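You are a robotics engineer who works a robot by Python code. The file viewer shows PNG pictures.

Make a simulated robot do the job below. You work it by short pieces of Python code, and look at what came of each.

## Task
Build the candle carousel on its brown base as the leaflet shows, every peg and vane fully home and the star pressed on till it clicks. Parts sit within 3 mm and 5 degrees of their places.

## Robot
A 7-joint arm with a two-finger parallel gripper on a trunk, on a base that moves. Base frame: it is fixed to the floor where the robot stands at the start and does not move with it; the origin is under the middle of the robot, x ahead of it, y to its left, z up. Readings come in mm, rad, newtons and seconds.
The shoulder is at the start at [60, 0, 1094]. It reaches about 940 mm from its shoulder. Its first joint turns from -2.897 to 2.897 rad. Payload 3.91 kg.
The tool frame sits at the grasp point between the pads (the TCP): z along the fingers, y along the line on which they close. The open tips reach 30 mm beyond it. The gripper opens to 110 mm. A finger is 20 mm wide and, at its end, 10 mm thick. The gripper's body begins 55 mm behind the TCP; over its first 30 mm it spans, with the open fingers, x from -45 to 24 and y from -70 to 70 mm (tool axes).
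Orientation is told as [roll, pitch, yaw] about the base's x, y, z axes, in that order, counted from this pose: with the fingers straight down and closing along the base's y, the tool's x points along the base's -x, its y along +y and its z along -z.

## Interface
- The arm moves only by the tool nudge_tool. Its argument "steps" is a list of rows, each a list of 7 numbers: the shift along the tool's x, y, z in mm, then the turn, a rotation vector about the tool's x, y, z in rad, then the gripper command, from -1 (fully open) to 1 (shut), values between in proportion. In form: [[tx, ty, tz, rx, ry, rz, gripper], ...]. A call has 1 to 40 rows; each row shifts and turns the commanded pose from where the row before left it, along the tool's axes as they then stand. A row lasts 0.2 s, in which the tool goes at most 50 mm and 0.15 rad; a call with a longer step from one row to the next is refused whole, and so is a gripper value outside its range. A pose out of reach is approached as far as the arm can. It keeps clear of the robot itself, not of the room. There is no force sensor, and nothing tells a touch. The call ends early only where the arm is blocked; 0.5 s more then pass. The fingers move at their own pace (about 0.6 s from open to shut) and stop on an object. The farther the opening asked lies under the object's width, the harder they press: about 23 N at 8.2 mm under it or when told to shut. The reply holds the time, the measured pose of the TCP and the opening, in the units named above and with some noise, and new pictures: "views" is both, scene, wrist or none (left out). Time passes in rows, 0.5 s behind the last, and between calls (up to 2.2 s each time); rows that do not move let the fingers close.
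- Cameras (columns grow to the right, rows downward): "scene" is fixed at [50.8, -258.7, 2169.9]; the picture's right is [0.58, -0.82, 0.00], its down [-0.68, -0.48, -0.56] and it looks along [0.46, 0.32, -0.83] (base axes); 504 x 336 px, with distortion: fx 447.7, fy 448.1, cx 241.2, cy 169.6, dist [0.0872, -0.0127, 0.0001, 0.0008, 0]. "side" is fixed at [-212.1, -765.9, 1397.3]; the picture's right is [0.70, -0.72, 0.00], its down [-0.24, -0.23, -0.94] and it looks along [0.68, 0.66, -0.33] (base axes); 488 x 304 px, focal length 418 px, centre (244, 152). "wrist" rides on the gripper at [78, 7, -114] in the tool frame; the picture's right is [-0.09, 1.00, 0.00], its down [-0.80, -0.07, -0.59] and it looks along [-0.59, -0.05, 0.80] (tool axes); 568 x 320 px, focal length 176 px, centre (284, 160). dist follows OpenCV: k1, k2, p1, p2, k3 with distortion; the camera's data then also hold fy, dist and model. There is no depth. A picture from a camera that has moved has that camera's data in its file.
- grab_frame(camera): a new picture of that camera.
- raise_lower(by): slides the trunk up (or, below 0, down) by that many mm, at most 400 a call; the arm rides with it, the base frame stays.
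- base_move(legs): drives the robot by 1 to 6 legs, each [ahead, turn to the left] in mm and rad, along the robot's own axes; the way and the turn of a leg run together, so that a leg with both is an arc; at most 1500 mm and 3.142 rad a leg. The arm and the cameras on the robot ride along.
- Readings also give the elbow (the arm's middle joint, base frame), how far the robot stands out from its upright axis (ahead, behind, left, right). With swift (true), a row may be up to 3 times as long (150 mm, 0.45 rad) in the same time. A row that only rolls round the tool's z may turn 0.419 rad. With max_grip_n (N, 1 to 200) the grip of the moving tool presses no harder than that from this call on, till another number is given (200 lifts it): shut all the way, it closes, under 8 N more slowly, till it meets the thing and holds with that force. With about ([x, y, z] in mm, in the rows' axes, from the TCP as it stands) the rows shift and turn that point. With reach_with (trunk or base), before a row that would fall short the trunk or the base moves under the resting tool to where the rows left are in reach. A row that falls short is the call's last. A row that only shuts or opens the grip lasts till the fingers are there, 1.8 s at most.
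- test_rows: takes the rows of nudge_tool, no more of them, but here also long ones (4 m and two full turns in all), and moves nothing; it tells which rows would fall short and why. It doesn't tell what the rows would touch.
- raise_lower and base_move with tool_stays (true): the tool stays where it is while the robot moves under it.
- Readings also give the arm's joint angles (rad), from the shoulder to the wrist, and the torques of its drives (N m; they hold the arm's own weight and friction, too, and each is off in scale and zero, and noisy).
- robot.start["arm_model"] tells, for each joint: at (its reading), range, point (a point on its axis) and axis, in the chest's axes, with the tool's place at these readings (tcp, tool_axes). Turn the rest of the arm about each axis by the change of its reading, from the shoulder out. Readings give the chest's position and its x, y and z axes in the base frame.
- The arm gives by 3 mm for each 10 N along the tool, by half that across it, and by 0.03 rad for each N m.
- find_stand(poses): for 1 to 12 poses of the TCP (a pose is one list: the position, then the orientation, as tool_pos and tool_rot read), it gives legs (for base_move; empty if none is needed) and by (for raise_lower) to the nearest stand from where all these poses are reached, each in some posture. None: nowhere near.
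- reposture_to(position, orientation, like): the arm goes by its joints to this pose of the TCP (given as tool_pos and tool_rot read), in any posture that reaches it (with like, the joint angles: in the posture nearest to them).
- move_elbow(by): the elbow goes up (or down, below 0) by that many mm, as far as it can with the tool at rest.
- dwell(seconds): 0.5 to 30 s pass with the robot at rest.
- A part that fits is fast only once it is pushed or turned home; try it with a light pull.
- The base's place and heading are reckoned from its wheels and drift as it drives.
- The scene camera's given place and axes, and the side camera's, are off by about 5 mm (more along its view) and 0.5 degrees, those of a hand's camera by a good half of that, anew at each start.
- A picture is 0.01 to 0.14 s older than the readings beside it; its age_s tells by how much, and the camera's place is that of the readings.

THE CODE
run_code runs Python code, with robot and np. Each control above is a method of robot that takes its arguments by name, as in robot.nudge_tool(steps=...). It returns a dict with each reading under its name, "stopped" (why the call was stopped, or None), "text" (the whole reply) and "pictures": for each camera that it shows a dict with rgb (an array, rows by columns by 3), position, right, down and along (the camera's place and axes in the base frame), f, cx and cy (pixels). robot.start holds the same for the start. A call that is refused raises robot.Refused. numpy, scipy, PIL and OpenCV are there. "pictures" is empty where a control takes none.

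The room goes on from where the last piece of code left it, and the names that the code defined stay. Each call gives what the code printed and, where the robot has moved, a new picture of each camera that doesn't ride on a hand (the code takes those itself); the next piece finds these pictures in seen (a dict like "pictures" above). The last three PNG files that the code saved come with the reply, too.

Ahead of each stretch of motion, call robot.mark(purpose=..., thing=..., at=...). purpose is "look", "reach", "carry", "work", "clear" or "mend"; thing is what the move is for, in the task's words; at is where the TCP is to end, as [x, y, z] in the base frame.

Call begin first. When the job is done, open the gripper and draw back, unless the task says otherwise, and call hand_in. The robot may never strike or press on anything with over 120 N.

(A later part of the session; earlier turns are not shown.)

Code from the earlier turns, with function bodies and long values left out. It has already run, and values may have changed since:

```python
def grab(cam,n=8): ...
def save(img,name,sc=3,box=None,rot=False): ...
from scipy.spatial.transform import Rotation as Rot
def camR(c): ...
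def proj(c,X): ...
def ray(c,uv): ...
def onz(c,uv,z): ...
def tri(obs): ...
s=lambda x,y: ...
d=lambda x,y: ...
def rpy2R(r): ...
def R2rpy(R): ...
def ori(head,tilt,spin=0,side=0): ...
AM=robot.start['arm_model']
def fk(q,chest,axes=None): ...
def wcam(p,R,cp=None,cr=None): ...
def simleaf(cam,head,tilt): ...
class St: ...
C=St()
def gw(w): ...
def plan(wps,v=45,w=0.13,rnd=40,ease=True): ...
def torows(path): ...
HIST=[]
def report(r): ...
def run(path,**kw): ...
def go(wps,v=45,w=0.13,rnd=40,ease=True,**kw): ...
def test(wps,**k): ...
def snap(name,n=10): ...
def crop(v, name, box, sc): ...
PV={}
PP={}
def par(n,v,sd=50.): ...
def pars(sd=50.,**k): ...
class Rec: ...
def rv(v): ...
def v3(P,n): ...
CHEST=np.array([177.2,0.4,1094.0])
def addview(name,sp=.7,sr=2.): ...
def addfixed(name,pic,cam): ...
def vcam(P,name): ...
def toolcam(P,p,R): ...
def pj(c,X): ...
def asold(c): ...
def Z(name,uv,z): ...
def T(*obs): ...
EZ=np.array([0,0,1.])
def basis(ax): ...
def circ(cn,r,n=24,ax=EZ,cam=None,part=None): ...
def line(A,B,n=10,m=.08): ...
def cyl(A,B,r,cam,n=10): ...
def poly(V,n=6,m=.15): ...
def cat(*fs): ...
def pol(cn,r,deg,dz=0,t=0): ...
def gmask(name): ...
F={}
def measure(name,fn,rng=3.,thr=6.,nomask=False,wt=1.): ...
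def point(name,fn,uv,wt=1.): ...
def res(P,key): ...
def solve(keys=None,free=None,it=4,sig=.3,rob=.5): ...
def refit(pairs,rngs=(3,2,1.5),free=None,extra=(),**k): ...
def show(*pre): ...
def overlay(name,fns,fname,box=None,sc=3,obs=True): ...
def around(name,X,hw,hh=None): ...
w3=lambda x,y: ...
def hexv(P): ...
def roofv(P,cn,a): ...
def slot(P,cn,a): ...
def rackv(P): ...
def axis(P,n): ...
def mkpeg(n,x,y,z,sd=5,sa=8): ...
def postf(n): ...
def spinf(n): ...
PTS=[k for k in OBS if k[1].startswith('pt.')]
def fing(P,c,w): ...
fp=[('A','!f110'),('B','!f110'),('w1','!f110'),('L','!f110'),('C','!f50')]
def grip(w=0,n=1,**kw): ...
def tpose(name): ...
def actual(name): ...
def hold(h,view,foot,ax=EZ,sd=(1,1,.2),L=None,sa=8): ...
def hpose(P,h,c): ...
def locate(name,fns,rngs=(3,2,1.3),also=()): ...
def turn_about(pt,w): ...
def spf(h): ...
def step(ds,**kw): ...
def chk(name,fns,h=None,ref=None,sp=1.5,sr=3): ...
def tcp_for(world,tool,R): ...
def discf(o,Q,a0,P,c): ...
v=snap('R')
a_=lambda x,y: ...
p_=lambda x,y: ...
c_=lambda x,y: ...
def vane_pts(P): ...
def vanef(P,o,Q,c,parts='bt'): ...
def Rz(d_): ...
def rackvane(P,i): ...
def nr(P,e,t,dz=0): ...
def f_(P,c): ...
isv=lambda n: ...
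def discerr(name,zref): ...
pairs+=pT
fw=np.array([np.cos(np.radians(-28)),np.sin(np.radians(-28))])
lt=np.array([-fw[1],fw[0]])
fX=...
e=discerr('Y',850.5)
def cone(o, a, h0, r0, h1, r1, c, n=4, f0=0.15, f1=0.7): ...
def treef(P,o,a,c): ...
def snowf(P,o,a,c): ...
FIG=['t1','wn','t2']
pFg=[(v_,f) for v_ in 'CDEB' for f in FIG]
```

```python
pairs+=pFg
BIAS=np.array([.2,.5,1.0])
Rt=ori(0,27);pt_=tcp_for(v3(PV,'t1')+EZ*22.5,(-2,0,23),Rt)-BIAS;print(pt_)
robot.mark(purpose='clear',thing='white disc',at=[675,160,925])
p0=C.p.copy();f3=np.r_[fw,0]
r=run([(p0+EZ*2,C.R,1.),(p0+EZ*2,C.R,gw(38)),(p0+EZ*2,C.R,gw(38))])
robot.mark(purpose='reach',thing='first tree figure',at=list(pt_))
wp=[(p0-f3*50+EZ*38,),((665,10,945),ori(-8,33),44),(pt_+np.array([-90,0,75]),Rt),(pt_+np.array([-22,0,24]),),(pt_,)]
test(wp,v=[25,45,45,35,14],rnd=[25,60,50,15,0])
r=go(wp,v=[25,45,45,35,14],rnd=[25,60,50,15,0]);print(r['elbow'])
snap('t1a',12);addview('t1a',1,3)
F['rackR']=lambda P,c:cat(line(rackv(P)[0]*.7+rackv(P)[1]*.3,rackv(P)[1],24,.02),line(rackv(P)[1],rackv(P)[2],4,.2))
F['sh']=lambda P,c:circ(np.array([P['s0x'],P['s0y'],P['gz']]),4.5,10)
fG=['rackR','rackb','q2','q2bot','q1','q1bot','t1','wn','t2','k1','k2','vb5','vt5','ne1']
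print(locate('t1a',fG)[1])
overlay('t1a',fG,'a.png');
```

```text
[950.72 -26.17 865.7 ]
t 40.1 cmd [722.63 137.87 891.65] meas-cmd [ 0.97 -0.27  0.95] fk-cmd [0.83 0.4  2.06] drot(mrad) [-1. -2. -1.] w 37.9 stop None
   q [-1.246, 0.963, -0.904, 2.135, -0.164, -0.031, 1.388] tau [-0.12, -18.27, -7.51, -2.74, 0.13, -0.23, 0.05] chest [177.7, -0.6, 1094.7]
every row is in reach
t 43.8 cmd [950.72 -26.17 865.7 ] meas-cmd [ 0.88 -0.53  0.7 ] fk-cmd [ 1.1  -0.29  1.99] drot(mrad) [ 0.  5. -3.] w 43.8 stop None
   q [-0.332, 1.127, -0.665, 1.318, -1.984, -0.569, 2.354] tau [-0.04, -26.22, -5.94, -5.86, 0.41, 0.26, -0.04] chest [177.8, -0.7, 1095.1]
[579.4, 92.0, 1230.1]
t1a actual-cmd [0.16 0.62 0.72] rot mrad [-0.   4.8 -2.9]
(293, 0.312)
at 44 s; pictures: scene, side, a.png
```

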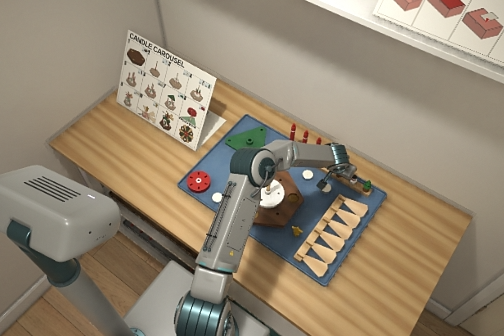

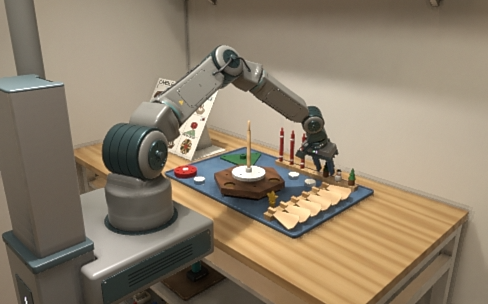

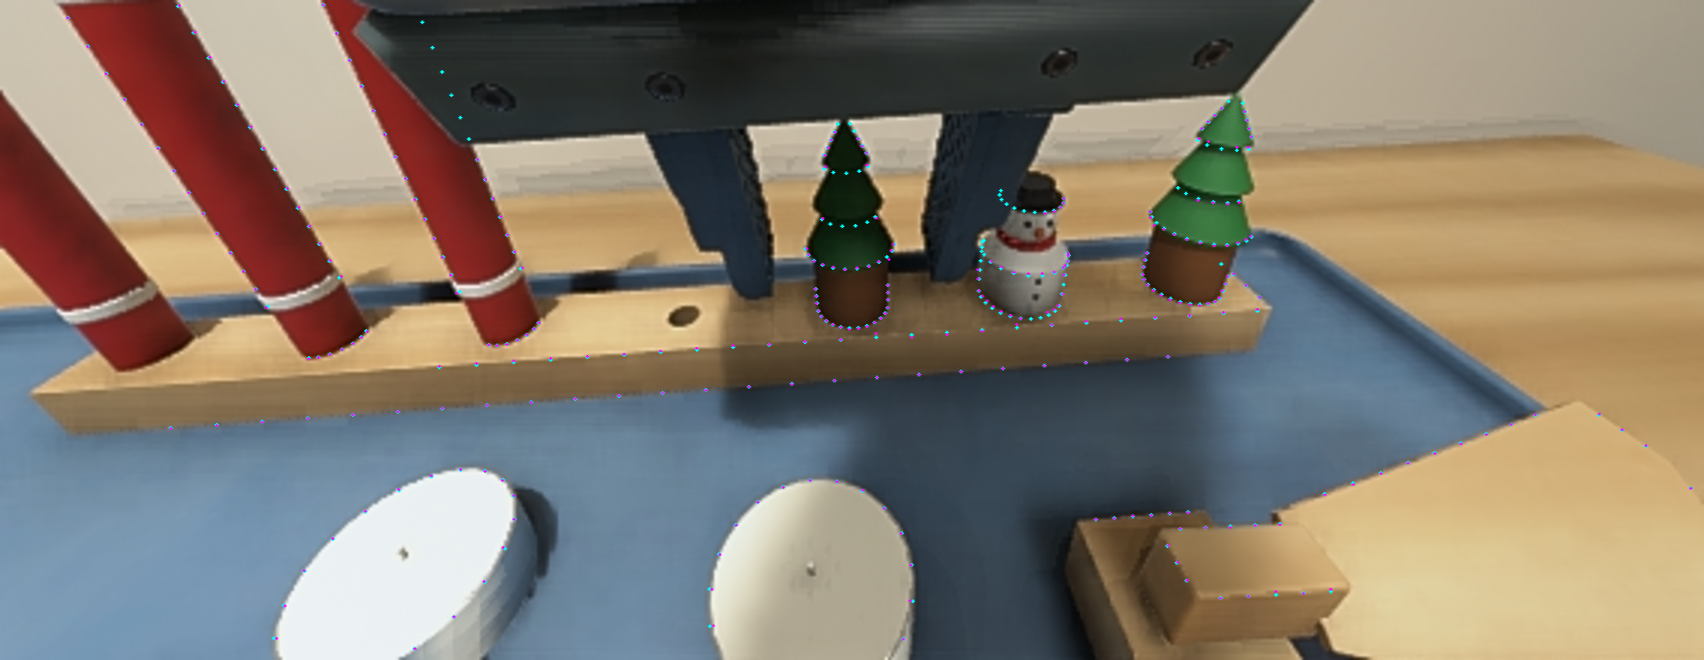

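```python
par('wh',20,1.5);par('wR',12,.5);par('tr2',10,.7);par('th2',35,1.5)
def snowf(P,o,a,c):
    return cat(circ(o,P['wR0'],12,a,c,(-70,70)),cyl(o+a*6,o+a*17,P['wR'],c,5),circ(o+a*P['wh'],P['wR'],8,a,c,(-60,60)),circ(o+a*P['whh'],P['whr'],12,a,c,(-100,100)))
par('wR0',11.5,1)
def treef(P,o,a,c):
    return cat(circ(o,P['tR'],12,a,c,(-75,75)),cyl(o+a*1.5,o+a*10,P['tR'],c,4),circ(o+a*P['th1'],P['tr1'],12,a,c,(-80,80)),circ(o+a*P['th2'],P['tr2'],4,a,c,(70,95)),circ(o+a*P['th2'],P['tr2'],4,a,c,(-95,-70)),cone(o,a,P['th3'],P['tr3'],P['tH'],.3,c,6,.15,.8),cone(o,a,P['th2'],P['tr2'],P['th3'],P['tr2b'],c,4,.15,.6))
par('tr2b',4,1)
pG=[('t1a',f) for f in fG]
print(refit(pFg+pG,(2,1.5,1.2),free=lambda n:(n[0] in 'tw' and n!='wf' and not n.startswith('w1'))))
pairs+=pG
print(refit(pairs+fp,(1.2,),extra=PTS));actual('t1a');show('t','wR','wh','wn','g','q','k')
p,R=tpose('t1a');print('rim in tool',R.T@(v3(PV,'t1')+EZ*22.5-p))
overlay('t1a',FIG,'a.png',(260,125,430,215),10);
```

```text
(921, 0.184)
(6162, 0.156)
t1a actual-cmd [-0.1   0.31  0.69] rot mrad [-0.2  4.9 -3.4]
tR=10.93(0.04) tr1=12.89(0.08) th1=22.47(0.15) tr2=9.83(0.04) th2=36.05(0.16) tr3=7.57(0.55) th3=46.49(1.15) tH=61.76(0.24) t1x=962.95(0.17) t1y=-25.96(0.15) t1z=824.31(0.19) t1a=0.07(0.95) t1b=0.08(0.88) t2x=959.52(0.19) t2y=-129.89(0.19) t2z=824.30(0.19) t2a=-0.28(0.91) t2b=-0.31(0.92) t1a.px=-0.60(0.22) t1a.rx=-0.70(0.77) t1a.py=-0.50(0.16) t1a.ry=1.37(1.18) t1a.pz=-1.30(0.24) t1a.rz=0.88(0.83) tr2b=4.92(0.55)
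wR=12.22(0.08) wR0=11.51(0.19)
wh=23.75(0.28) whr=8.69(0.08) whh=33.94(0.27)
wnx=961.21(0.19) wny=-77.89(0.18) wnz=824.48(0.23) wna=-0.13(0.99) wnb=-0.15(0.98)
gx=950.72(0.19) gy=26.32(0.20) gz=823.31(0.22) ga=-1.89(0.05) gL=175.32(0.19) gW=28.44(0.10)
qR=7.72(0.02) qL=119.36(0.21) qpr=4.28(0.04) qpl=13.29(0.11) q0x=970.00(0.26) q0y=181.89(0.22) q0z=824.03(0.26) q0a=-0.77(1.65) q0b=0.03(1.30) q1x=968.16(0.24) q1y=129.87(0.21) q1z=824.03(0.25) q1a=0.04(1.81) q1b=0.10(1.48) q2x=966.29(0.25) q2y=77.78(0.20) q2z=824.18(0.29) q2a=-2.78(2.09) q2b=-0.89(1.40)
kR=18.80(0.03) kz=822.58(0.22) k0x=637.57(0.30) k0y=276.77(0.32) k1x=901.14(0.18) k1y=67.80(0.17) k2x=889.53(0.17) k2y=-11.68(0.16)
rim in tool [-2.21 -0.06 23.03]
at 44 s; pictures: a.png
```

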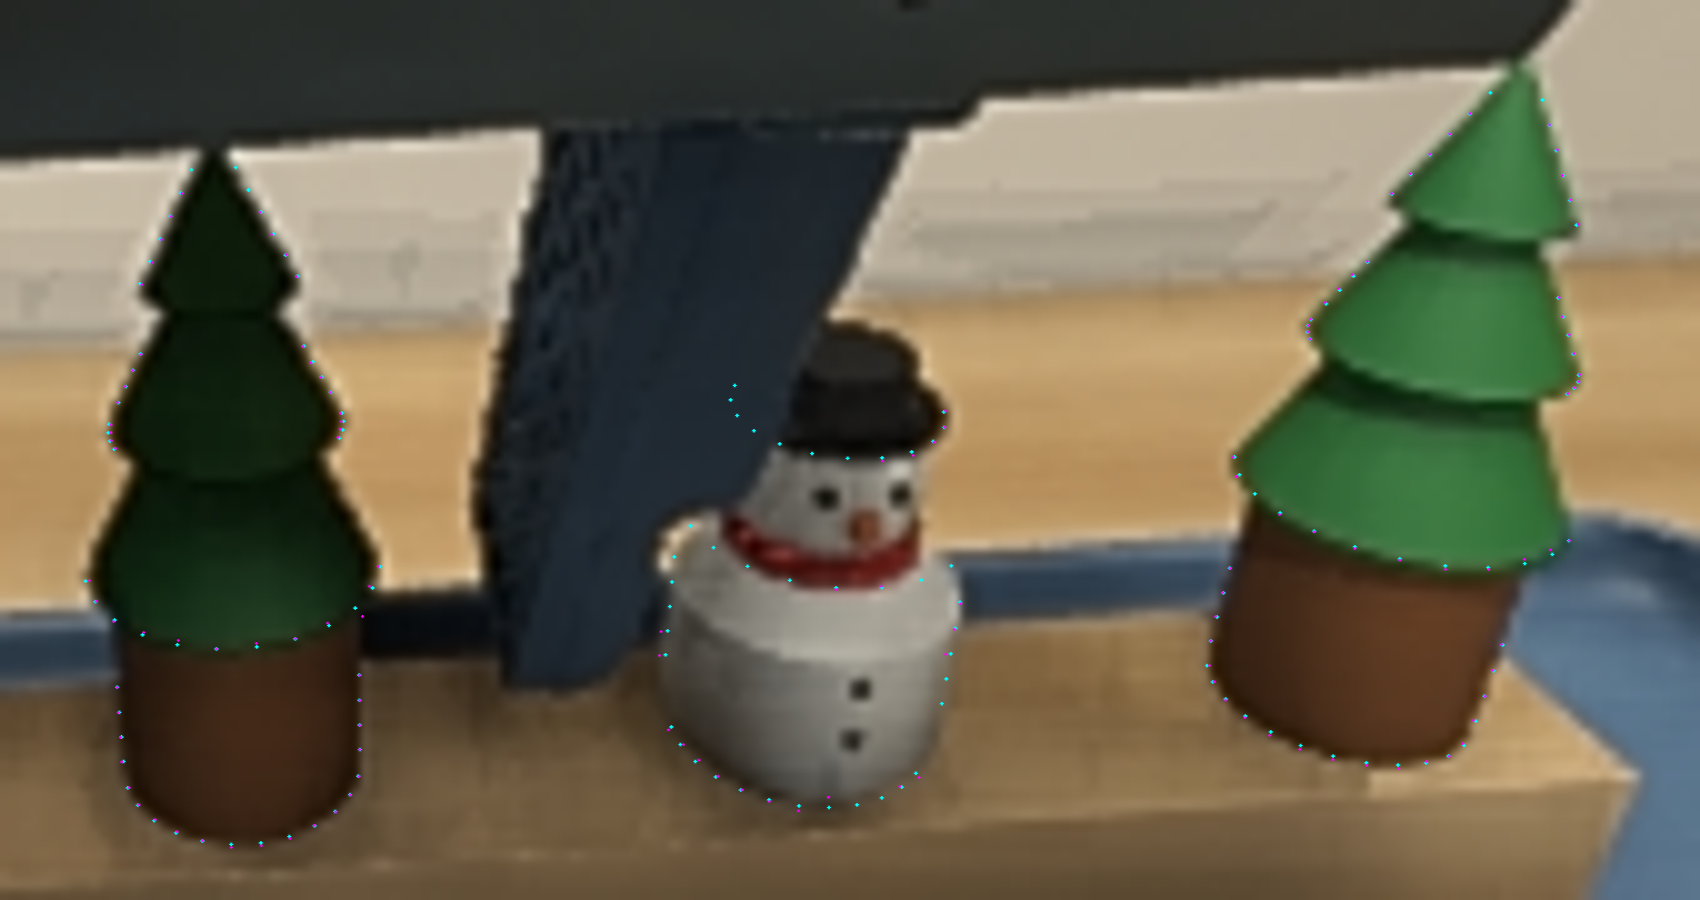

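```python
par('wh',15.5,.5);refit([k for k in pairs if k[1]=='wn'],(1.5,1.2),free=lambda n:n in('wh','wR','wR0','whr','whh','wnx','wny','wnz'));show('wh','wR','wn')
r=grip(0)
snap('t1b',12);addview('t1b',1,3);fG1=[f for f in fG if f!='t1'];print(locate('t1b',fG1)[1])
def heldfig(h,fn):
    def f_(P,c):
        o,a,_=hpose(P,h,c);return fn(P,o,a,c)
    F['!'+h]=f_
def fitheld(h,views,rngs=(2,1.3)):
    out=refit([(v_,'!'+h) for v_ in views],rngs,free=lambda n:n.startswith(h) and len(n)==len(h)+1);show(h);return out
hold('ha','t1b',v3(PV,'t1'),sd=(.3,.3,.15),sa=20);heldfig('ha',treef);print(fitheld('ha',['t1b']))
overlay('t1b',['!ha'],'a.png',(250,130,320,215),11);
```

```text
wh=15.71(0.23) whr=8.69(0.08) whh=33.96(0.24)
wR=12.27(0.07) wR0=11.52(0.18)
wnx=961.21(0.11) wny=-77.90(0.09) wnz=824.46(0.20) wna=-0.13(0.99) wnb=-0.15(0.98)
t 44.9 cmd [950.72 -26.17 865.7 ] meas-cmd [-0.22 -0.83  0.8 ] fk-cmd [ 0.51 -0.59  2.02] drot(mrad) [ 0.  5. -3.] w 24.3 stop None
   q [-0.333, 1.127, -0.667, 1.319, -1.984, -0.571, 2.354] tau [-0.23, -26.02, -6.27, -5.89, 0.32, 0.23, 0.04] chest [177.7, -0.8, 1095.1]
t1b actual-cmd [-0.23  0.44  1.15] rot mrad [-0.1  5.2 -3.8]
(270, 0.187)
hax=0.27(0.17) hay=0.15(0.09) haz=0.08(0.13) haa=18.18(8.02) hab=0.86(2.37) hac=-0.00(20.00)
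(60, 0.152)
at 45 s; pictures: scene, side, a.png
```

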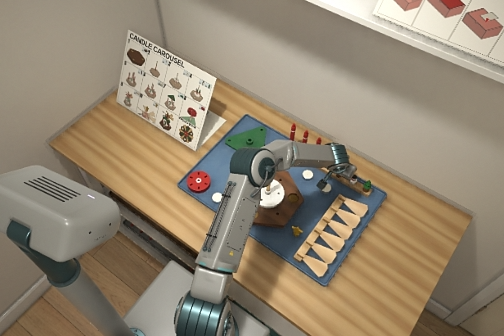

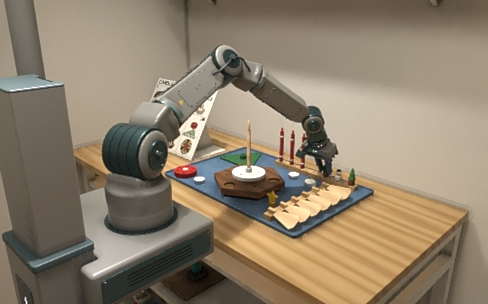

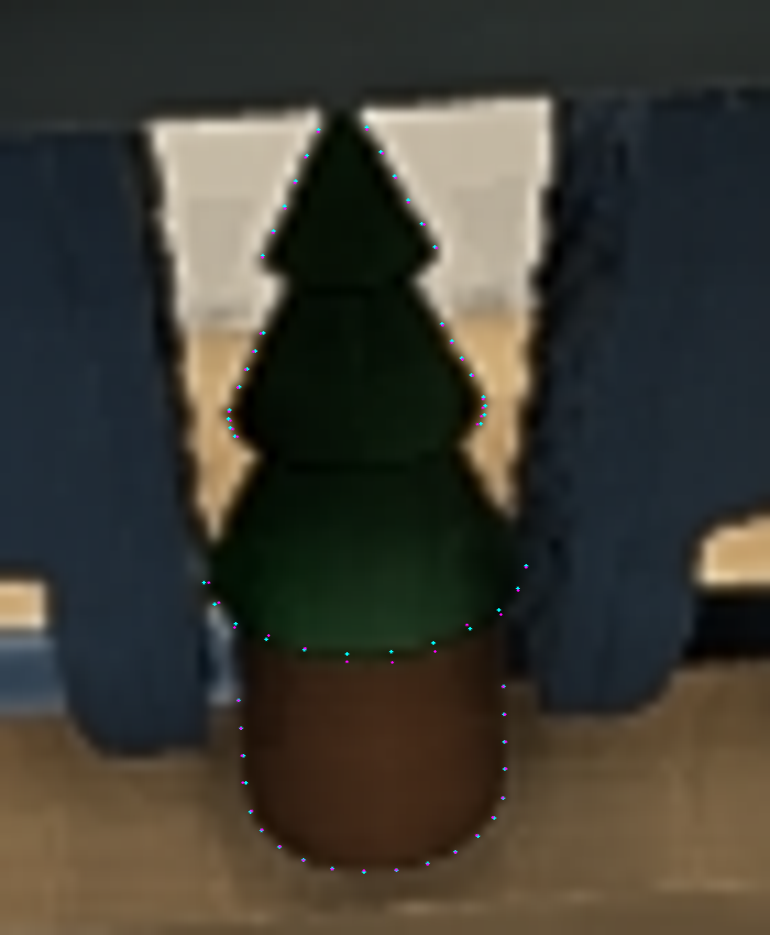

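```python
AX=np.array(AM['axis']);AX=AX/np.linalg.norm(AX,axis=1)[:,None];PT=np.array(AM['point']);Q0=np.array(AM['at']);RNG=np.array(AM['range'])
def kin(q,ch=CHEST):
    R=np.eye(3);t=np.zeros(3);ax=[];pt=[]
    for i in range(7):
        ax.append(R@AX[i]);pt.append(R@PT[i]+t)
        Q=rv(AX[i]*(q[i]-Q0[i]));t=R@(PT[i]-Q@PT[i])+t;R=R@Q
    p=R@np.array(AM['tcp'])+t;Rt_=R@np.array(AM['tool_axes']).T
    ax=np.array(ax);pt=np.array(pt)
    J=np.vstack([np.cross(ax,p-pt).T/1000,ax.T])
    return p+ch,Rt_,J,pt+ch
def simik(q,poses,W=np.ones(7),qn=None,k=0,sub=4):
    q=np.array(q,float);out=[]
    for pp_,RR in poses:
        for it in range(sub+3):
            p,R,J,pt=kin(q);e=np.r_[(pp_-p)/1000,Rot.from_matrix(RR@R.T).as_rotvec()]/max(1,sub-it)
            Jw=J/W;Ji=(Jw.T@np.linalg.inv(Jw@Jw.T+1e-5*np.eye(6)))/W[:,None]
            dq=Ji@e
            if qn is not None: dq+=k*np.linalg.norm(dq)*(np.eye(7)-Ji@J)@(qn-q)
            q+=dq
        out.append(q.copy())
    return np.array(out)
def pathfrom(h,wps,**k):
    sv=(C.p,C.R);C.p,C.R=h['cp'],h['cR'];pa=plan(wps,**k);C.p,C.R=sv;return [(a,b) for a,b,_ in pa]
for i,h in enumerate(HIST): print(i,h['cp'],h['r']['joint angles'],h['r']['elbow'])
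H=HIST;E_=lambda i:(H[i]['cp'],H[i]['cR'])
segs=[(0,1,[((700,430,1000),ori(10,30)),E_(1)]),(1,2,[((760,400,1005),ori(8,22)),E_(2)]),(2,3,[E_(3)]),(3,4,[E_(4)]),(4,5,[E_(5)]),(15,16,[((672,133,990),),E_(16)]),(16,17,[E_(17)]),(17,18,[E_(18)]),(22,23,[E_(23)]),
(25,26,[(H[25]['cp']-f3*50+EZ*36,),((665,10,945),ori(-8,33)),(pt_+np.array([-90,0,75]),Rt),E_(26)])]
for a,b,wp in segs:
    qs=simik(H[a]['r']['joint angles'],pathfrom(H[a],wp))
    print(a,b,qs[-1],np.array(H[b]['r']['joint angles']))
```

```text
0 [690. 130. 990.] [-0.403, 0.415, -0.138, 1.99, 0.056, 0.644, 0.183] [414.5, 66.0, 1425.2]
1 [765.77 617.39 992.81] [-1.098, 1.18, -0.394, 0.696, -0.161, 0.787, 0.88] [417.1, 315.6, 1209.6]
2 [ 830.  250. 1010.] [-0.546, 0.721, -0.187, 1.396, 0.037, 0.806, 0.394] [476.8, 138.5, 1353.7]
3 [895.  22. 992.] [-0.101, 0.738, -0.101, 1.422, 0.093, 0.674, -0.031] [520.4, 26.3, 1348.7]
4 [964.7  26.2 974. ] [-0.087, 0.958, -0.098, 1.047, 0.094, 0.827, -0.014] [568.7, 22.7, 1277.7]
5 [ 734.48  131.79 1012.17] [-0.445, 0.4, -0.182, 1.967, -0.033, 0.483, 0.311] [403.0, 69.7, 1428.9]
6 [ 735.39  131.69 1008.57] [-0.442, 0.41, -0.18, 1.963, -0.031, 0.475, 0.309] [410.1, 69.4, 1428.4]
7 [ 735.39  131.69 1008.57] [-0.442, 0.41, -0.18, 1.963, -0.031, 0.475, 0.309] [410.1, 69.4, 1428.4]
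8 [ 734.59  131.44 1003.97] [-0.443, 0.414, -0.18, 1.97, -0.031, 0.464, 0.311] [409.6, 75.2, 1428.3]
9 [734.59 131.34 999.97] [-0.44, 0.419, -0.178, 1.977, -0.03, 0.449, 0.309] [411.3, 73.6, 1426.2]
10 [734.59 131.34 988.47] [-0.436, 0.435, -0.175, 1.984, -0.026, 0.424, 0.307] [414.1, 75.1, 1422.7]
11 [734.59 131.34 985.47] [-0.436, 0.435, -0.175, 1.984, -0.026, 0.424, 0.307] [414.1, 75.1, 1422.7]
12 [734.59 131.34 994.47] [-0.436, 0.429, -0.176, 1.984, -0.028, 0.429, 0.307] [413.4, 71.3, 1427.0]
13 [734.59 131.34 996.47] [-0.438, 0.424, -0.176, 1.983, -0.028, 0.435, 0.309] [411.6, 75.3, 1422.5]
14 [734.59 131.34 981.47] [-0.44, 0.438, -0.178, 1.988, -0.03, 0.41, 0.312] [414.5, 74.8, 1420.6]
15 [734.59 131.34 990.97] [-0.445, 0.436, -0.182, 1.986, -0.035, 0.424, 0.318] [417.6, 78.4, 1422.9]
16 [690. 290. 975.] [-1.384, 0.723, -0.803, 1.916, -0.188, 0.419, 1.337] [313.2, 261.6, 1362.6]
17 [758.47 349.01 848.26] [-1.295, 1.196, -0.777, 1.511, -0.079, 0.475, 1.539] [360.2, 341.2, 1208.4]
18 [ 722.93  137.37 1086.35] [-1.426, 0.503, -1.136, 2.065, -0.358, 0.391, 1.244] [299.3, 191.7, 1418.5]
19 [ 722.03  138.57 1051.35] [-1.389, 0.578, -1.094, 2.1, -0.328, 0.304, 1.274] [310.1, 210.2, 1403.5]
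20 [ 722.23  138.22 1045.85] [-1.388, 0.588, -1.094, 2.101, -0.326, 0.295, 1.278] [312.2, 214.5, 1405.6]
21 [ 722.63  137.72 1050.15] [-1.384, 0.579, -1.091, 2.1, -0.326, 0.3, 1.272] [312.4, 212.6, 1403.0]
22 [ 722.53  137.77 1047.15] [-1.382, 0.586, -1.089, 2.101, -0.325, 0.293, 1.274] [314.0, 212.8, 1401.1]
23 [722.53 137.77 922.15] [-1.265, 0.883, -0.937, 2.145, -0.201, 0.021, 1.367] [359.3, 284.3, 1320.5]
24 [722.63 137.87 889.65] [-1.244, 0.963, -0.904, 2.135, -0.166, -0.031, 1.388] [368.7, 298.0, 1292.4]
25 [722.63 137.87 891.65] [-1.246, 0.963, -0.904, 2.135, -0.164, -0.031, 1.388] [368.7, 297.0, 1290.1]
26 [950.72 -26.17 865.7 ] [-0.332, 1.127, -0.665, 1.318, -1.984, -0.569, 2.354] [579.4, 92.0, 1230.1]
27 [950.72 -26.17 865.7 ] [-0.333, 1.127, -0.667, 1.319, -1.984, -0.571, 2.354] [578.9, 94.7, 1230.8]
0 1 [-1.09  1.17 -0.36  0.7  -0.2   0.78  0.9 ] [-1.1   1.18 -0.39  0.7  -0.16  0.79  0.88]
1 2 [-0.55  0.72 -0.2   1.39  0.04  0.81  0.39] [-0.55  0.72 -0.19  1.4   0.04  0.81  0.39]
2 3 [-0.11  0.74 -0.11  1.43  0.1   0.67 -0.03] [-0.1   0.74 -0.1   1.42  0.09  0.67 -0.03]
3 4 [-0.09  0.96 -0.1   1.06  0.1   0.82 -0.01] [-0.09  0.96 -0.1   1.05  0.09  0.83 -0.01]
4 5 [-0.47  0.4  -0.22  1.97 -0.01  0.48  0.29] [-0.45  0.4  -0.18  1.97 -0.03  0.48  0.31]
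15 16 [-1.39  0.73 -0.81  1.92 -0.18  0.41  1.33] [-1.38  0.72 -0.8   1.92 -0.19  0.42  1.34]
16 17 [-1.29  1.2  -0.77  1.52 -0.08  0.47  1.54] [-1.29  1.2  -0.78  1.51 -0.08  0.47  1.54]
17 18 [-1.43  0.51 -1.14  2.07 -0.35  0.39  1.24] [-1.43  0.5  -1.14  2.06 -0.36  0.39  1.24]
22 23 [-1.26  0.89 -0.94  2.15 -0.22  0.02  1.39] [-1.26  0.88 -0.94  2.15 -0.2   0.02  1.37]
25 26 [ 0.35  1.09  0.53  1.32 -0.95  0.47  0.6 ] [-0.33  1.13 -0.67  1.32 -1.98 -0.57  2.35]
at 45 s; pictures: none, as the robot has not moved
```

```python
def simik(q,poses,lam=1e-5,sub=4):
    q=np.array(q,float);out=[]
    for pp_,RR in poses:
        for it in range(sub+2):
            p,R,J,pt=kin(q);e=np.r_[(pp_-p)/1000,Rot.from_matrix(RR@R.T).as_rotvec()]/max(1,sub-it)
            q+=J.T@np.linalg.solve(J@J.T+lam*np.eye(6),e)
        out.append(q.copy())
    return np.array(out)
p0_=H[25]['cp']-EZ*2
wp=[(p0_-f3*50+EZ*38,),((665,10,945),ori(-8,33),44),(pt_+np.array([-90,0,75]),Rt),(pt_+np.array([-22,0,24]),),(pt_,)]
pa=pathfrom(H[25],wp,v=[25,45,45,35,14],rnd=[25,60,50,15,0])
for lam in (1e-6,1e-5,1e-4,1e-3): print(lam,simik(H[25]['r']['joint angles'],pa,lam)[-1])
print(simik(H[25]['r']['joint angles'],pa,1e-5))
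OBST={'spindle':(734.6,132.2,1041,6),'q0':(970,182,957,8),'q1':(968,130,957,8),'q2':(966,78,957,8)}
def segd(A,B,P0,P1):
    a=A+(B-A)*np.linspace(0,1,25)[:,None];b=P0+(P1-P0)*np.linspace(0,1,25)[:,None]
    return np.linalg.norm(a[:,None]-b[None],axis=2).min()
def handpts(w):
    X=[[x,y,z] for x in(-45,-22,0,24) for y in np.linspace(-70,70,15) for z in(-55,-70,-85,-115)]
    X+=[[46*np.cos(t),46*np.sin(t),z] for t in np.linspace(0,2*np.pi,16) for z in(-120,-145,-170)]
    X+=[[x,7+y,z] for x in(58,80,104) for y in(-17,0,17) for z in(-98,-120,-145)]
    return np.array(X,float)
HP=handpts(0)
def predict(path,q=None,verbose=True,every=3):
    q=C.last['joint angles'] if q is None else q
    qs=simik(q,[(a,b) for a,b,_ in path]);best={}
    for qq in qs:
        p,R,J,pt=kin(qq);X=p+HP@R.T
        for k,(x,y,z,rr) in OBST.items():
            d1=segd(pt[3],pt[5],np.array([x,y,830.]),np.array([x,y,z]))-rr-55
            d2=np.min(np.hypot(np.maximum(np.hypot(X[:,0]-x,X[:,1]-y)-rr,0),np.maximum(X[:,2]-z,0)))
            b=best.get(k,(1e9,1e9));best[k]=(min(b[0],d1),min(b[1],d2))
    mg=np.minimum(qs-RNG[:,0],RNG[:,1]-qs).min(0)
    if verbose: print('rows',len(qs),'end q',qs[-1],'elbow',kin(qs[-1])[3][3].round(),'\n margin',mg,'max step',np.abs(np.diff(np.vstack([q,qs]),axis=0)).max(0),'\n clear(arm,hand)',{k:(round(a),round(b)) for k,(a,b) in best.items()})
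    return qs
def carry_target(h,view,dst,Rn):
    """commanded TCP that puts the held part's origin at dst with tool orientation Rn"""
    c=vcam(PV,view);o,a,_=hpose(PV,h,c);return np.array(dst)-Rn@(c['R'].T@(o-c['p']))-BIAS
BIAS=np.array([.1,.5,1.0])
hole=np.array([698.0,133.8,862.4])
for hd in (-25,0,15,40):
    Rn=ori(hd,27);tg=carry_target('ha','t1b',hole+EZ*14,Rn);p0=C.p
    wp=[(p0+EZ*18,),(p0+np.array([-25,0,60]),),((670,0,965),ori(hd*.3,27)),(tg+np.array([-25,-15,28]),Rn),(tg+EZ*12,),(tg,)]
    print(hd,tg);predict(plan(wp,v=[10,25,45,40,20,10],rnd=[4,25,60,15,6,0]))
```

```text
1e-06 [ 0.34  1.08  0.52  1.32 -0.93  0.46  0.59]
1e-05 [ 0.35  1.09  0.54  1.32 -0.95  0.47  0.6 ]
0.0001 [ 0.4   1.11  0.62  1.32 -1.07  0.52  0.66]
0.001 [ 0.39  1.11  0.61  1.32 -1.05  0.51  0.65]
[[-1.27  0.95 -0.92  2.16 -0.16 -0.02  1.39]
 [-1.35  0.91 -0.95  2.19 -0.16  0.01  1.39]
 [-1.4   0.86 -0.98  2.25 -0.17  0.01  1.38]
 [-1.29  0.75 -0.97  2.35 -0.29 -0.14  1.27]
 [-1.12  0.64 -0.94  2.42 -0.45 -0.25  1.16]
 [-0.86  0.54 -0.83  2.41 -0.69 -0.29  1.1 ]
 [-0.59  0.51 -0.64  2.3  -0.93 -0.23  1.18]
 [-0.28  0.52 -0.33  2.15 -1.24 -0.11  1.38]
 [ 0.21  0.58  0.24  1.99 -1.08  0.15  1.04]
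 [ 0.38  0.71  0.46  1.82 -0.99  0.3   0.82]
 [ 0.41  0.81  0.52  1.67 -0.96  0.38  0.71]
 [ 0.39  0.9   0.52  1.56 -0.95  0.42  0.68]
 [ 0.37  1.    0.53  1.44 -0.95  0.45  0.64]
 [ 0.36  1.03  0.53  1.39 -0.95  0.46  0.62]
 [ 0.35  1.07  0.53  1.34 -0.95  0.47  0.61]
 [ 0.35  1.09  0.54  1.32 -0.95  0.47  0.6 ]]
-25 [686.17 138.8  917.79]
rows 17 end q [-1.29  0.86 -1.05  2.18 -1.92 -0.35  2.98] elbow [ 353.  279. 1328.] 
 margin [ 1.51  0.94  1.44  0.21  0.85  1.42 -0.01] max step [0.38 0.17 0.31 0.17 0.16 0.13 0.42] 
 clear(arm,hand) {'spindle': (78, 26), 'q0': (192, 130), 'q1': (151, 78), 'q2': (115, 26)}
0 [684.95 133.33 917.79]
rows 16 end q [-0.84  0.56 -0.56  2.27 -1.04 -0.12  1.48] elbow [ 406.  158. 1398.] 
 margin [2.02 0.94 1.87 0.18 0.85 1.42 0.65] max step [0.15 0.11 0.05 0.18 0.23 0.08 0.2 ] 
 clear(arm,hand) {'spindle': (78, 29), 'q0': (192, 130), 'q1': (151, 78), 'q2': (115, 26)}
15 [685.38 129.98 917.79]
rows 16 end q [-0.71  0.54 -0.49  2.28 -1.09 -0.23  1.21] elbow [ 418.  132. 1403.] 
 margin [2.15 0.94 1.87 0.18 0.85 1.42 0.65] max step [0.09 0.11 0.05 0.18 0.19 0.08 0.2 ] 
 clear(arm,hand) {'spindle': (78, 27), 'q0': (192, 130), 'q1': (151, 78), 'q2': (115, 26)}
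40 [687.96 125.   917.79]
rows 17 end q [-0.45  0.52 -0.32  2.25 -1.47 -0.38  1.05] elbow [ 442.   86. 1405.] 
 margin [2.41 0.94 1.87 0.2  0.85 1.42 0.65] max step [0.02 0.12 0.05 0.18 0.12 0.07 0.18] 
 clear(arm,hand) {'spindle': (78, 20), 'q0': (192, 130), 'q1': (151, 78), 'q2': (115, 26)}
at 45 s; pictures: none, as the robot has not moved
```

```python
def ik(p,R,q0,k=.5):
    q=np.array(q0,float);q0=q.copy()
    for it in range(200):
        pp_,RR,J,_=kin(q);e=np.r_[(p-pp_)/1000,Rot.from_matrix(R@RR.T).as_rotvec()]
        Ji=J.T@np.linalg.inv(J@J.T+1e-4*np.eye(6));dq=Ji@e+(k if it<150 else 0)*.2*(np.eye(7)-Ji@J)@(q0-q)
        q+=dq*min(1,.2/(np.abs(dq).max()+1e-9))
    return q
def jpath(qa,qb,n=11):
    for t in np.linspace(0,1,n):
        q=qa+(qb-qa)*t;p,R,J,pt=kin(q);X=p+HP@R.T
        cl={k:round(np.min(np.hypot(np.maximum(np.hypot(X[:,0]-x,X[:,1]-y)-rr,0),np.maximum(X[:,2]-z,0)))) for k,(x,y,z,rr) in OBST.items() if k in('spindle','q2')}
        print('%.1f'%t,p.round(),'tilt',np.degrees(np.arccos(-R[2,2])).round(),'lowest',X[:,2].min().round(),cl)
p0=C.p.copy()
qa=predict(plan([(p0+EZ*18,),(p0+np.array([-40,-10,80]),)],v=[10,25]))[-1]
for pe,hd,like in (((655,20,965),10,[0,.3,0,2.2,0,.2,-.2]),((655,40,965),35,[0,.3,0,2.2,-.5,.2,0]),((655,40,965),-20,[-.5,.4,-.5,2.2,0,.2,.8])):
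    qb=ik(np.array(pe,float),ori(hd,27),like);print('qb',qb);jpath(qa,qb)
    Rn=ori(hd,27);tg=carry_target('ha','t1b',hole+EZ*14,Rn)
    sv=(C.p,C.R);C.p,C.R=np.array(pe,float),Rn;pa=plan([(tg+np.array([-20,-15,28]),Rn),(tg+EZ*12,),(tg,),(tg-EZ*14,)],v=[40,20,10,5],rnd=[15,6,0,0]);C.p,C.R=sv
    predict(pa,qb)
```

```text
rows 7 end q [-0.39  0.92 -0.72  1.52 -2.03 -0.6   2.3 ] elbow [ 542.   99. 1301.] 
 margin [2.47 0.94 1.84 1.05 0.83 1.41 0.65] max step [0.02 0.05 0.02 0.06 0.01 0.01 0.02] 
 clear(arm,hand) {'spindle': (78, 136), 'q0': (192, 130), 'q1': (151, 78), 'q2': (115, 26)}
qb [ 0.23  0.29  0.27  2.42 -0.01 -0.02 -0.16]
0.0 [911. -36. 946.] tilt 27.0 lowest 984.0 {'spindle': 136, 'q2': 78}
0.1 [903. -32. 946.] tilt 32.0 lowest 974.0 {'spindle': 129, 'q2': 91}
0.2 [894. -30. 950.] tilt 37.0 lowest 967.0 {'spindle': 121, 'q2': 106}
0.3 [881. -30. 956.] tilt 40.0 lowest 963.0 {'spindle': 113, 'q2': 122}
0.4 [863. -30. 961.] tilt 42.0 lowest 963.0 {'spindle': 103, 'q2': 138}
0.5 [840. -28. 965.] tilt 43.0 lowest 966.0 {'spindle': 95, 'q2': 156}
0.6 [812. -24. 967.] tilt 42.0 lowest 971.0 {'spindle': 86, 'q2': 177}
0.7 [779. -17. 968.] tilt 39.0 lowest 978.0 {'spindle': 77, 'q2': 201}
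0.8 [741.  -7. 967.] tilt 36.0 lowest 986.0 {'spindle': 66, 'q2': 232}
0.9 [700.   5. 966.] tilt 31.0 lowest 996.0 {'spindle': 59, 'q2': 267}
1.0 [655.  20. 965.] tilt 27.0 lowest 1003.0 {'spindle': 81, 'q2': 303}
rows 10 end q [-0.38  0.53 -0.08  2.28  0.21 -0.13 -0.07] elbow [ 446.   80. 1404.] 
 margin [2.45 1.53 2.38 0.15 2.64 1.87 2.85] max step [0.24 0.05 0.15 0.04 0.08 0.02 0.03] 
 clear(arm,hand) {'spindle': (88, 28), 'q0': (341, 267), 'q1': (334, 256), 'q2': (333, 247)}
qb [ 0.78  0.44  0.84  2.37 -0.45  0.09 -0.23]
0.0 [911. -36. 946.] tilt 27.0 lowest 984.0 {'spindle': 136, 'q2': 78}
0.1 [898. -42. 927.] tilt 30.0 lowest 957.0 {'spindle': 135, 'q2': 85}
0.2 [884. -44. 916.] tilt 33.0 lowest 941.0 {'spindle': 132, 'q2': 98}
0.3 [868. -43. 912.] tilt 36.0 lowest 931.0 {'spindle': 126, 'q2': 114}
0.4 [849. -39. 914.] tilt 38.0 lowest 929.0 {'spindle': 117, 'q2': 131}
0.5 [827. -32. 919.] tilt 38.0 lowest 933.0 {'spindle': 105, 'q2': 151}
0.6 [801. -22. 927.] tilt 37.0 lowest 943.0 {'spindle': 92, 'q2': 176}
0.7 [771.  -9. 937.] tilt 35.0 lowest 957.0 {'spindle': 75, 'q2': 205}
0.8 [737.   6. 948.] tilt 33.0 lowest 973.0 {'spindle': 56, 'q2': 232}
0.9 [698.  23. 957.] tilt 30.0 lowest 989.0 {'spindle': 66, 'q2': 254}
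1.0 [655.  40. 965.] tilt 27.0 lowest 1003.0 {'spindle': 97, 'q2': 276}
rows 9 end q [ 0.1   0.56  0.33  2.26 -0.37 -0.08 -0.09] elbow [ 469.  -10. 1398.] 
 margin [2.19 1.5  1.8  0.2  2.42 1.92 2.81] max step [0.25 0.04 0.17 0.04 0.03 0.05 0.07] 
 clear(arm,hand) {'spindle': (84, 21), 'q0': (334, 245), 'q1': (321, 227), 'q2': (315, 219)}
qb [-0.83  0.38 -0.69  2.38 -0.14  0.06  0.72]
0.0 [911. -36. 946.] tilt 27.0 lowest 984.0 {'spindle': 136, 'q2': 78}
0.1 [908. -15. 961.] tilt 33.0 lowest 988.0 {'spindle': 116, 'q2': 91}
0.2 [901.   1. 976.] tilt 37.0 lowest 991.0 {'spindle': 97, 'q2': 108}
0.3 [889.  12. 988.] tilt 41.0 lowest 994.0 {'spindle': 80, 'q2': 126}
0.4 [872.  18. 997.] tilt 43.0 lowest 996.0 {'spindle': 63, 'q2': 143}
0.5 [ 849.   22. 1001.] tilt 44.0 lowest 998.0 {'spindle': 48, 'q2': 160}
0.6 [ 821.   23. 1000.] tilt 43.0 lowest 999.0 {'spindle': 33, 'q2': 176}
0.7 [787.  25. 995.] tilt 41.0 lowest 1000.0 {'spindle': 19, 'q2': 194}
0.8 [747.  28. 987.] tilt 38.0 lowest 1001.0 {'spindle': 22, 'q2': 216}
0.9 [703.  33. 977.] tilt 33.0 lowest 1002.0 {'spindle': 30, 'q2': 244}
1.0 [655.  40. 965.] tilt 27.0 lowest 1003.0 {'spindle': 46, 'q2': 277}
rows 9 end q [-0.95  0.65 -0.6   2.2  -0.01  0.06  0.86] elbow [ 403.  194. 1378.] 
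 margin [1.85 1.41 1.86 0.2  2.74 1.89 2.14] max step [0.09 0.06 0.04 0.06 0.04 0.03 0.06] 
 clear(arm,hand) {'spindle': (87, 27), 'q0': (331, 239), 'q1': (331, 246), 'q2': (337, 261)}
at 45 s; pictures: none, as the robot has not moved
```

```python
def repost(p,R,like):
    r=robot.reposture_to(position=[float(x) for x in p],orientation=[float(x) for x in R2rpy(R)],like=[float(x) for x in like])
    C.p,C.R=np.array(p,float),R.copy();report(r);return r
Rn=ori(-8,27);tg=carry_target('ha','t1b',hole+EZ*14,Rn)
robot.mark(purpose='carry',thing='first tree figure to the near hole of the white disc',at=list(tg-EZ*14))
p0=C.p.copy()
r=go([(p0+EZ*18,),(p0+np.array([-40,-10,80]),)],v=[9,25],rnd=4)
pe=np.array([660,15,965.]);qb=ik(pe,ori(2,27),[0,.3,0,2.4,0,0,0]);print(qb)
r=repost(pe,ori(2,27),qb)
pa=plan([(tg+np.array([-20,-15,28]),Rn),(tg+EZ*12,),(tg,)],v=[40,20,8],rnd=[15,6,0]);predict(pa)
r=run(pa)
v=snap('t1c',12);addview('t1c',1.5,3);crop(v,'a.png',(0,100,568,320),3)
```

```text
t 46.6 cmd [910.72 -36.17 945.7 ] meas-cmd [ 0.58 -2.03  0.7 ] fk-cmd [0.52 0.12 2.01] drot(mrad) [ 0.  5. -3.] w 24.3 stop None
   q [-0.386, 0.916, -0.712, 1.511, -2.056, -0.6, 2.325] tau [0.24, -22.6, -6.49, -6.79, 0.27, 0.16, 0.05] chest [177.6, -0.6, 1094.7]
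[-0.03  0.29  0.    2.41  0.   -0.03 -0.  ]
Traceback (most recent call last):
  File "code55", line 10, in <module>
    r=repost(pe,ori(2,27),qb)
  File "code55", line 3, in repost
    r=robot.reposture_to(position=[float(x) for x in p],orientation=[float(x) for x in R2rpy(R)],like=[float(x) for x in like])
Refused: it found no way there; nothing moved
at 47 s; pictures: scene, side
```

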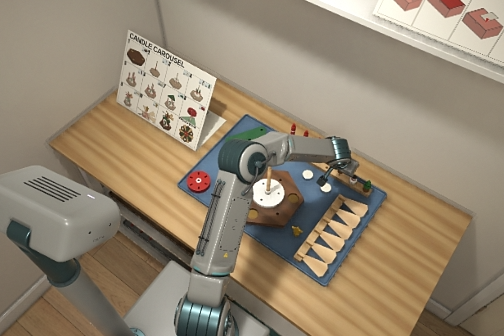

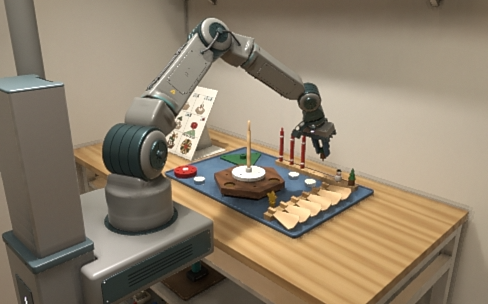

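```python
qa=np.array(C.last['joint angles'])
for pe,tl in (((695,0,975),20),((720,-10,985),15)):
    pe=np.array(pe,float);qb=ik(pe,ori(2,tl),[0,.3,0,2.3,0,.2,0]);print(qb);jpath(qa,qb,6)
    try:
        r=repost(pe,ori(2,tl),qb);break
    except robot.Refused as e: print('refused',e)
```

```text
[ 0.04  0.34  0.04  2.22  0.01  0.23 -0.05]
0.0 [911. -35. 947.] tilt 27.0 lowest 985.0 {'spindle': 136, 'q2': 78}
0.2 [912. -35. 968.] tilt 39.0 lowest 979.0 {'spindle': 129, 'q2': 106}
0.4 [892. -48. 984.] tilt 44.0 lowest 982.0 {'spindle': 120, 'q2': 132}
0.6 [844. -56. 986.] tilt 41.0 lowest 991.0 {'spindle': 104, 'q2': 158}
0.8 [776. -41. 979.] tilt 32.0 lowest 1007.0 {'spindle': 89, 'q2': 194}
1.0 [695.  -0. 975.] tilt 20.0 lowest 1018.0 {'spindle': 58, 'q2': 257}
refused it found no way there; nothing moved
[ 0.05  0.39  0.03  2.07  0.01  0.42 -0.07]
0.0 [911. -35. 947.] tilt 27.0 lowest 985.0 {'spindle': 136, 'q2': 78}
0.2 [924. -42. 974.] tilt 40.0 lowest 982.0 {'spindle': 138, 'q2': 104}
0.4 [909. -65. 993.] tilt 45.0 lowest 987.0 {'spindle': 138, 'q2': 128}
0.6 [863. -79. 995.] tilt 41.0 lowest 998.0 {'spindle': 125, 'q2': 152}
0.8 [796. -62. 986.] tilt 29.0 lowest 1014.0 {'spindle': 103, 'q2': 177}
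1.0 [720. -10. 985.] tilt 15.0 lowest 1032.0 {'spindle': 67, 'q2': 231}
refused it found no way there; nothing moved
at 47 s; pictures: scene, side
```

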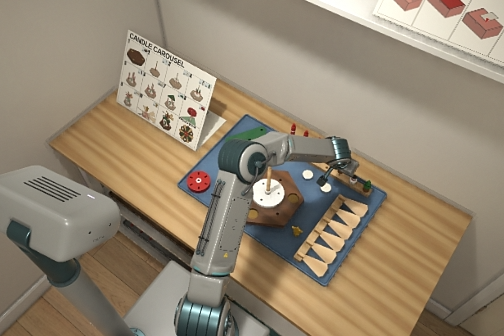

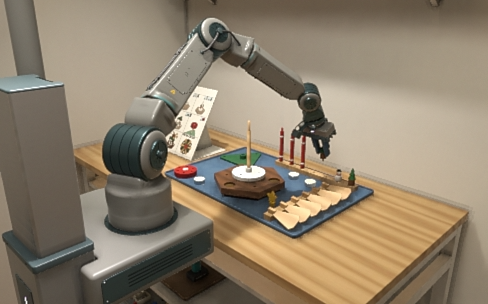

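```python
def smin(qs): return min(np.linalg.svd(kin(q)[2],compute_uv=False)[-1] for q in qs)
res_=[]
for hd in (-30,-20,-10,0,10,20):
  for mt in (27,34,41):
    for mh in (-15,0,15):
        Rn=ori(hd,27);tg=carry_target('ha','t1b',hole+EZ*14,Rn)
        wp=[((675,5,965),ori(mh,mt)),(tg+np.array([-22,-12,28]),ori(hd,27+(mt-27)*.3)),(tg+EZ*12,Rn),(tg,),(tg-EZ*14,)]
        qs=simik(C.last['joint angles'],[(a,b) for a,b,_ in plan(wp,v=[45,40,20,10,10],rnd=[60,15,6,0,0])])
        print(hd,mt,mh,qs[-1],round(smin(qs),3),'q4max',qs[:,3].max().round(2))
```

```text
-30 27 -15 [-1.29  0.92 -1.05  2.15 -1.95 -0.37  3.12] 0.04 q4max 2.33
-30 27 0 [-0.59  0.58 -0.15  2.15 -1.14  0.34  2.08] 0.002 q4max 2.35
-30 27 15 [-0.8   0.61 -0.39  2.15 -0.85  0.24  1.84] 0.026 q4max 2.36
-30 34 -15 [-0.91  0.64 -0.52  2.15 -0.54  0.19  1.56] 0.027 q4max 2.37
-30 34 0 [-0.96  0.67 -0.59  2.15 -0.31  0.17  1.34] 0.041 q4max 2.41
-30 34 15 [-0.99  0.68 -0.63  2.15 -0.14  0.16  1.18] 0.061 q4max 2.42
-30 41 -15 [-0.96  0.67 -0.59  2.15 -0.31  0.17  1.34] 0.038 q4max 2.43
-30 41 0 [-1.01  0.69 -0.65  2.15 -0.06  0.16  1.11] 0.046 q4max 2.46
-30 41 15 [-1.04  0.71 -0.7   2.15  0.15  0.16  0.9 ] 0.063 q4max 2.47
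-20 27 -15 [-1.14  0.76 -0.85  2.2  -1.84 -0.19  2.77] 0.04 q4max 2.34
-20 27 0 [-0.75  0.59 -0.36  2.2  -1.2   0.15  2.  ] 0.014 q4max 2.36
-20 27 15 [-0.85  0.61 -0.49  2.2  -0.89  0.09  1.72] 0.029 q4max 2.37
-20 34 -15 [-0.89  0.63 -0.53  2.2  -0.67  0.07  1.5 ] 0.028 q4max 2.39
-20 34 0 [-0.91  0.63 -0.56  2.2  -0.42  0.06  1.26] 0.041 q4max 2.41
-20 34 15 [-0.93  0.64 -0.58  2.2  -0.25  0.06  1.09] 0.062 q4max 2.42
-20 41 -15 [-0.91  0.63 -0.56  2.2  -0.45  0.07  1.29] 0.038 q4max 2.43
-20 41 0 [-0.93  0.64 -0.58  2.2  -0.2   0.06  1.05] 0.047 q4max 2.46
-20 41 15 [-0.95  0.65 -0.6   2.2   0.01  0.06  0.84] 0.064 q4max 2.47
-10 27 -15 [-0.66  0.56 -0.3   2.24 -1.86  0.11  2.45] 0.021 q4max 2.35
-10 27 0 [-0.91  0.63 -0.59  2.24 -1.09 -0.06  1.75] 0.022 q4max 2.36
-10 27 15 [-0.88  0.62 -0.56  2.24 -0.9  -0.05  1.55] 0.03 q4max 2.37
-10 34 -15 [-0.87  0.61 -0.55  2.24 -0.81 -0.04  1.46] 0.028 q4max 2.4
-10 34 0 [-0.85  0.61 -0.53  2.24 -0.56 -0.03  1.2 ] 0.042 q4max 2.41
-10 34 15 [-0.85  0.61 -0.52  2.24 -0.39 -0.03  1.03] 0.061 q4max 2.42
-10 41 -15 [-0.86  0.61 -0.53  2.24 -0.63 -0.03  1.28] 0.039 q4max 2.44
-10 41 0 [-0.85  0.61 -0.52  2.24 -0.38 -0.03  1.02] 0.049 q4max 2.46
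-10 41 15 [-0.84  0.6  -0.51  2.24 -0.17 -0.03  0.81] 0.062 q4max 2.47
0 27 -15 [-0.32  0.53  0.04  2.27 -2.08  0.21  2.4 ] 0.018 q4max 2.35
0 27 0 [-0.89  0.63 -0.62  2.27 -1.   -0.18  1.47] 0.027 q4max 2.36
0 27 15 [-0.85  0.61 -0.57  2.27 -0.9  -0.15  1.36] 0.034 q4max 2.37
0 34 -15 [-0.87  0.62 -0.6   2.27 -0.96 -0.17  1.43] 0.029 q4max 2.4
0 34 0 [-0.79  0.59 -0.5   2.27 -0.72 -0.13  1.16] 0.042 q4max 2.42
0 34 15 [-0.75  0.58 -0.46  2.27 -0.55 -0.11  0.98] 0.062 q4max 2.42
0 41 -15 [-0.83  0.6  -0.54  2.27 -0.84 -0.14  1.29] 0.04 q4max 2.45
0 41 0 [-0.76  0.58 -0.46  2.27 -0.59 -0.11  1.02] 0.049 q4max 2.47
0 41 15 [-0.72  0.57 -0.42  2.27 -0.39 -0.1   0.8 ] 0.065 q4max 2.47
10 27 -15 [-0.07  0.54  0.28  2.28 -2.2   0.23  2.27] 0.014 q4max 2.36
10 27 0 [-0.81  0.61 -0.58  2.28 -1.   -0.26  1.26] 0.028 q4max 2.37
10 27 15 [-0.77  0.59 -0.53  2.28 -0.94 -0.23  1.19] 0.038 q4max 2.37
10 34 -15 [-0.88  0.63 -0.66  2.28 -1.07 -0.3   1.35] 0.02 q4max 2.41
10 34 0 [-0.74  0.58 -0.49  2.28 -0.9  -0.22  1.13] 0.042 q4max 2.42
10 34 15 [-0.66  0.56 -0.4   2.28 -0.75 -0.18  0.96] 0.062 q4max 2.42
10 41 -15 [-0.84  0.62 -0.61  2.28 -1.03 -0.28  1.3 ] 0.029 q4max 2.46
10 41 0 [-0.7   0.57 -0.45  2.28 -0.83 -0.2   1.05] 0.049 q4max 2.47
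10 41 15 [-0.62  0.55 -0.35  2.28 -0.64 -0.16  0.84] 0.065 q4max 2.47
20 27 -15 [ 0.11  0.57  0.43  2.28 -2.29  0.21  2.12] 0.015 q4max 2.37
20 27 0 [-0.7   0.58 -0.5   2.28 -1.07 -0.31  1.1 ] 0.028 q4max 2.37
20 27 15 [-0.65  0.57 -0.44  2.28 -1.03 -0.29  1.05] 0.042 q4max 2.36
20 34 -15 [-0.86  0.65 -0.7   2.28 -1.16 -0.42  1.25] 0.027 q4max 2.42
20 34 0 [-0.69  0.58 -0.49  2.28 -1.07 -0.31  1.09] 0.042 q4max 2.42
20 34 15 [-0.58  0.55 -0.36  2.28 -0.96 -0.25  0.96] 0.053 q4max 2.41
20 41 -15 [-0.85  0.64 -0.69  2.28 -1.16 -0.42  1.24] 0.037 q4max 2.46
20 41 0 [-0.67  0.58 -0.48  2.28 -1.06 -0.3   1.08] 0.047 q4max 2.47
20 41 15 [-0.54  0.55 -0.32  2.28 -0.92 -0.23  0.91] 0.055 q4max 2.45
at 47 s; pictures: none, as the robot has not moved
```

```python
Rn=ori(-28,27);tg=carry_target('ha','t1b',hole+EZ*14,Rn)
pa=plan([((680,5,965),ori(15,36)),(tg+np.array([-22,-8,28]),ori(-28,30)),(tg+EZ*12,Rn),(tg,)],v=[45,40,20,8],rnd=[60,15,6,0]);predict(pa)
print(robot.test_rows(steps=torows(pa))['text'])
r=run(pa)
v=snap('t1c',12);addview('t1c',1.5,3);crop(v,'a.png',(0,100,568,320),3)
```

```text
rows 15 end q [-1.01  0.65 -0.66  2.16 -0.07  0.17  1.07] elbow [ 391.  202. 1380.] 
 margin [1.72 1.21 1.76 0.14 0.85 1.47 0.79] max step [0.16 0.13 0.12 0.19 0.31 0.12 0.4 ] 
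 clear(arm,hand) {'spindle': (91, 25), 'q0': (264, 162), 'q1': (231, 121), 'q2': (204, 89)}
every row is in reach
t 50.1 cmd [686.48 139.41 917.79] meas-cmd [-1.88 -0.61  0.91] fk-cmd [-0.51  0.29  1.88] drot(mrad) [ 4.  4. -0.] w 24.3 stop None
   q [-1.019, 0.644, -0.668, 2.164, -0.031, 0.178, 1.026] tau [0.22, -16.74, -4.43, -4.34, -0.03, -0.37, 0.01] chest [177.6, -0.7, 1094.8]
at 50 s; pictures: scene, side, a.png
```

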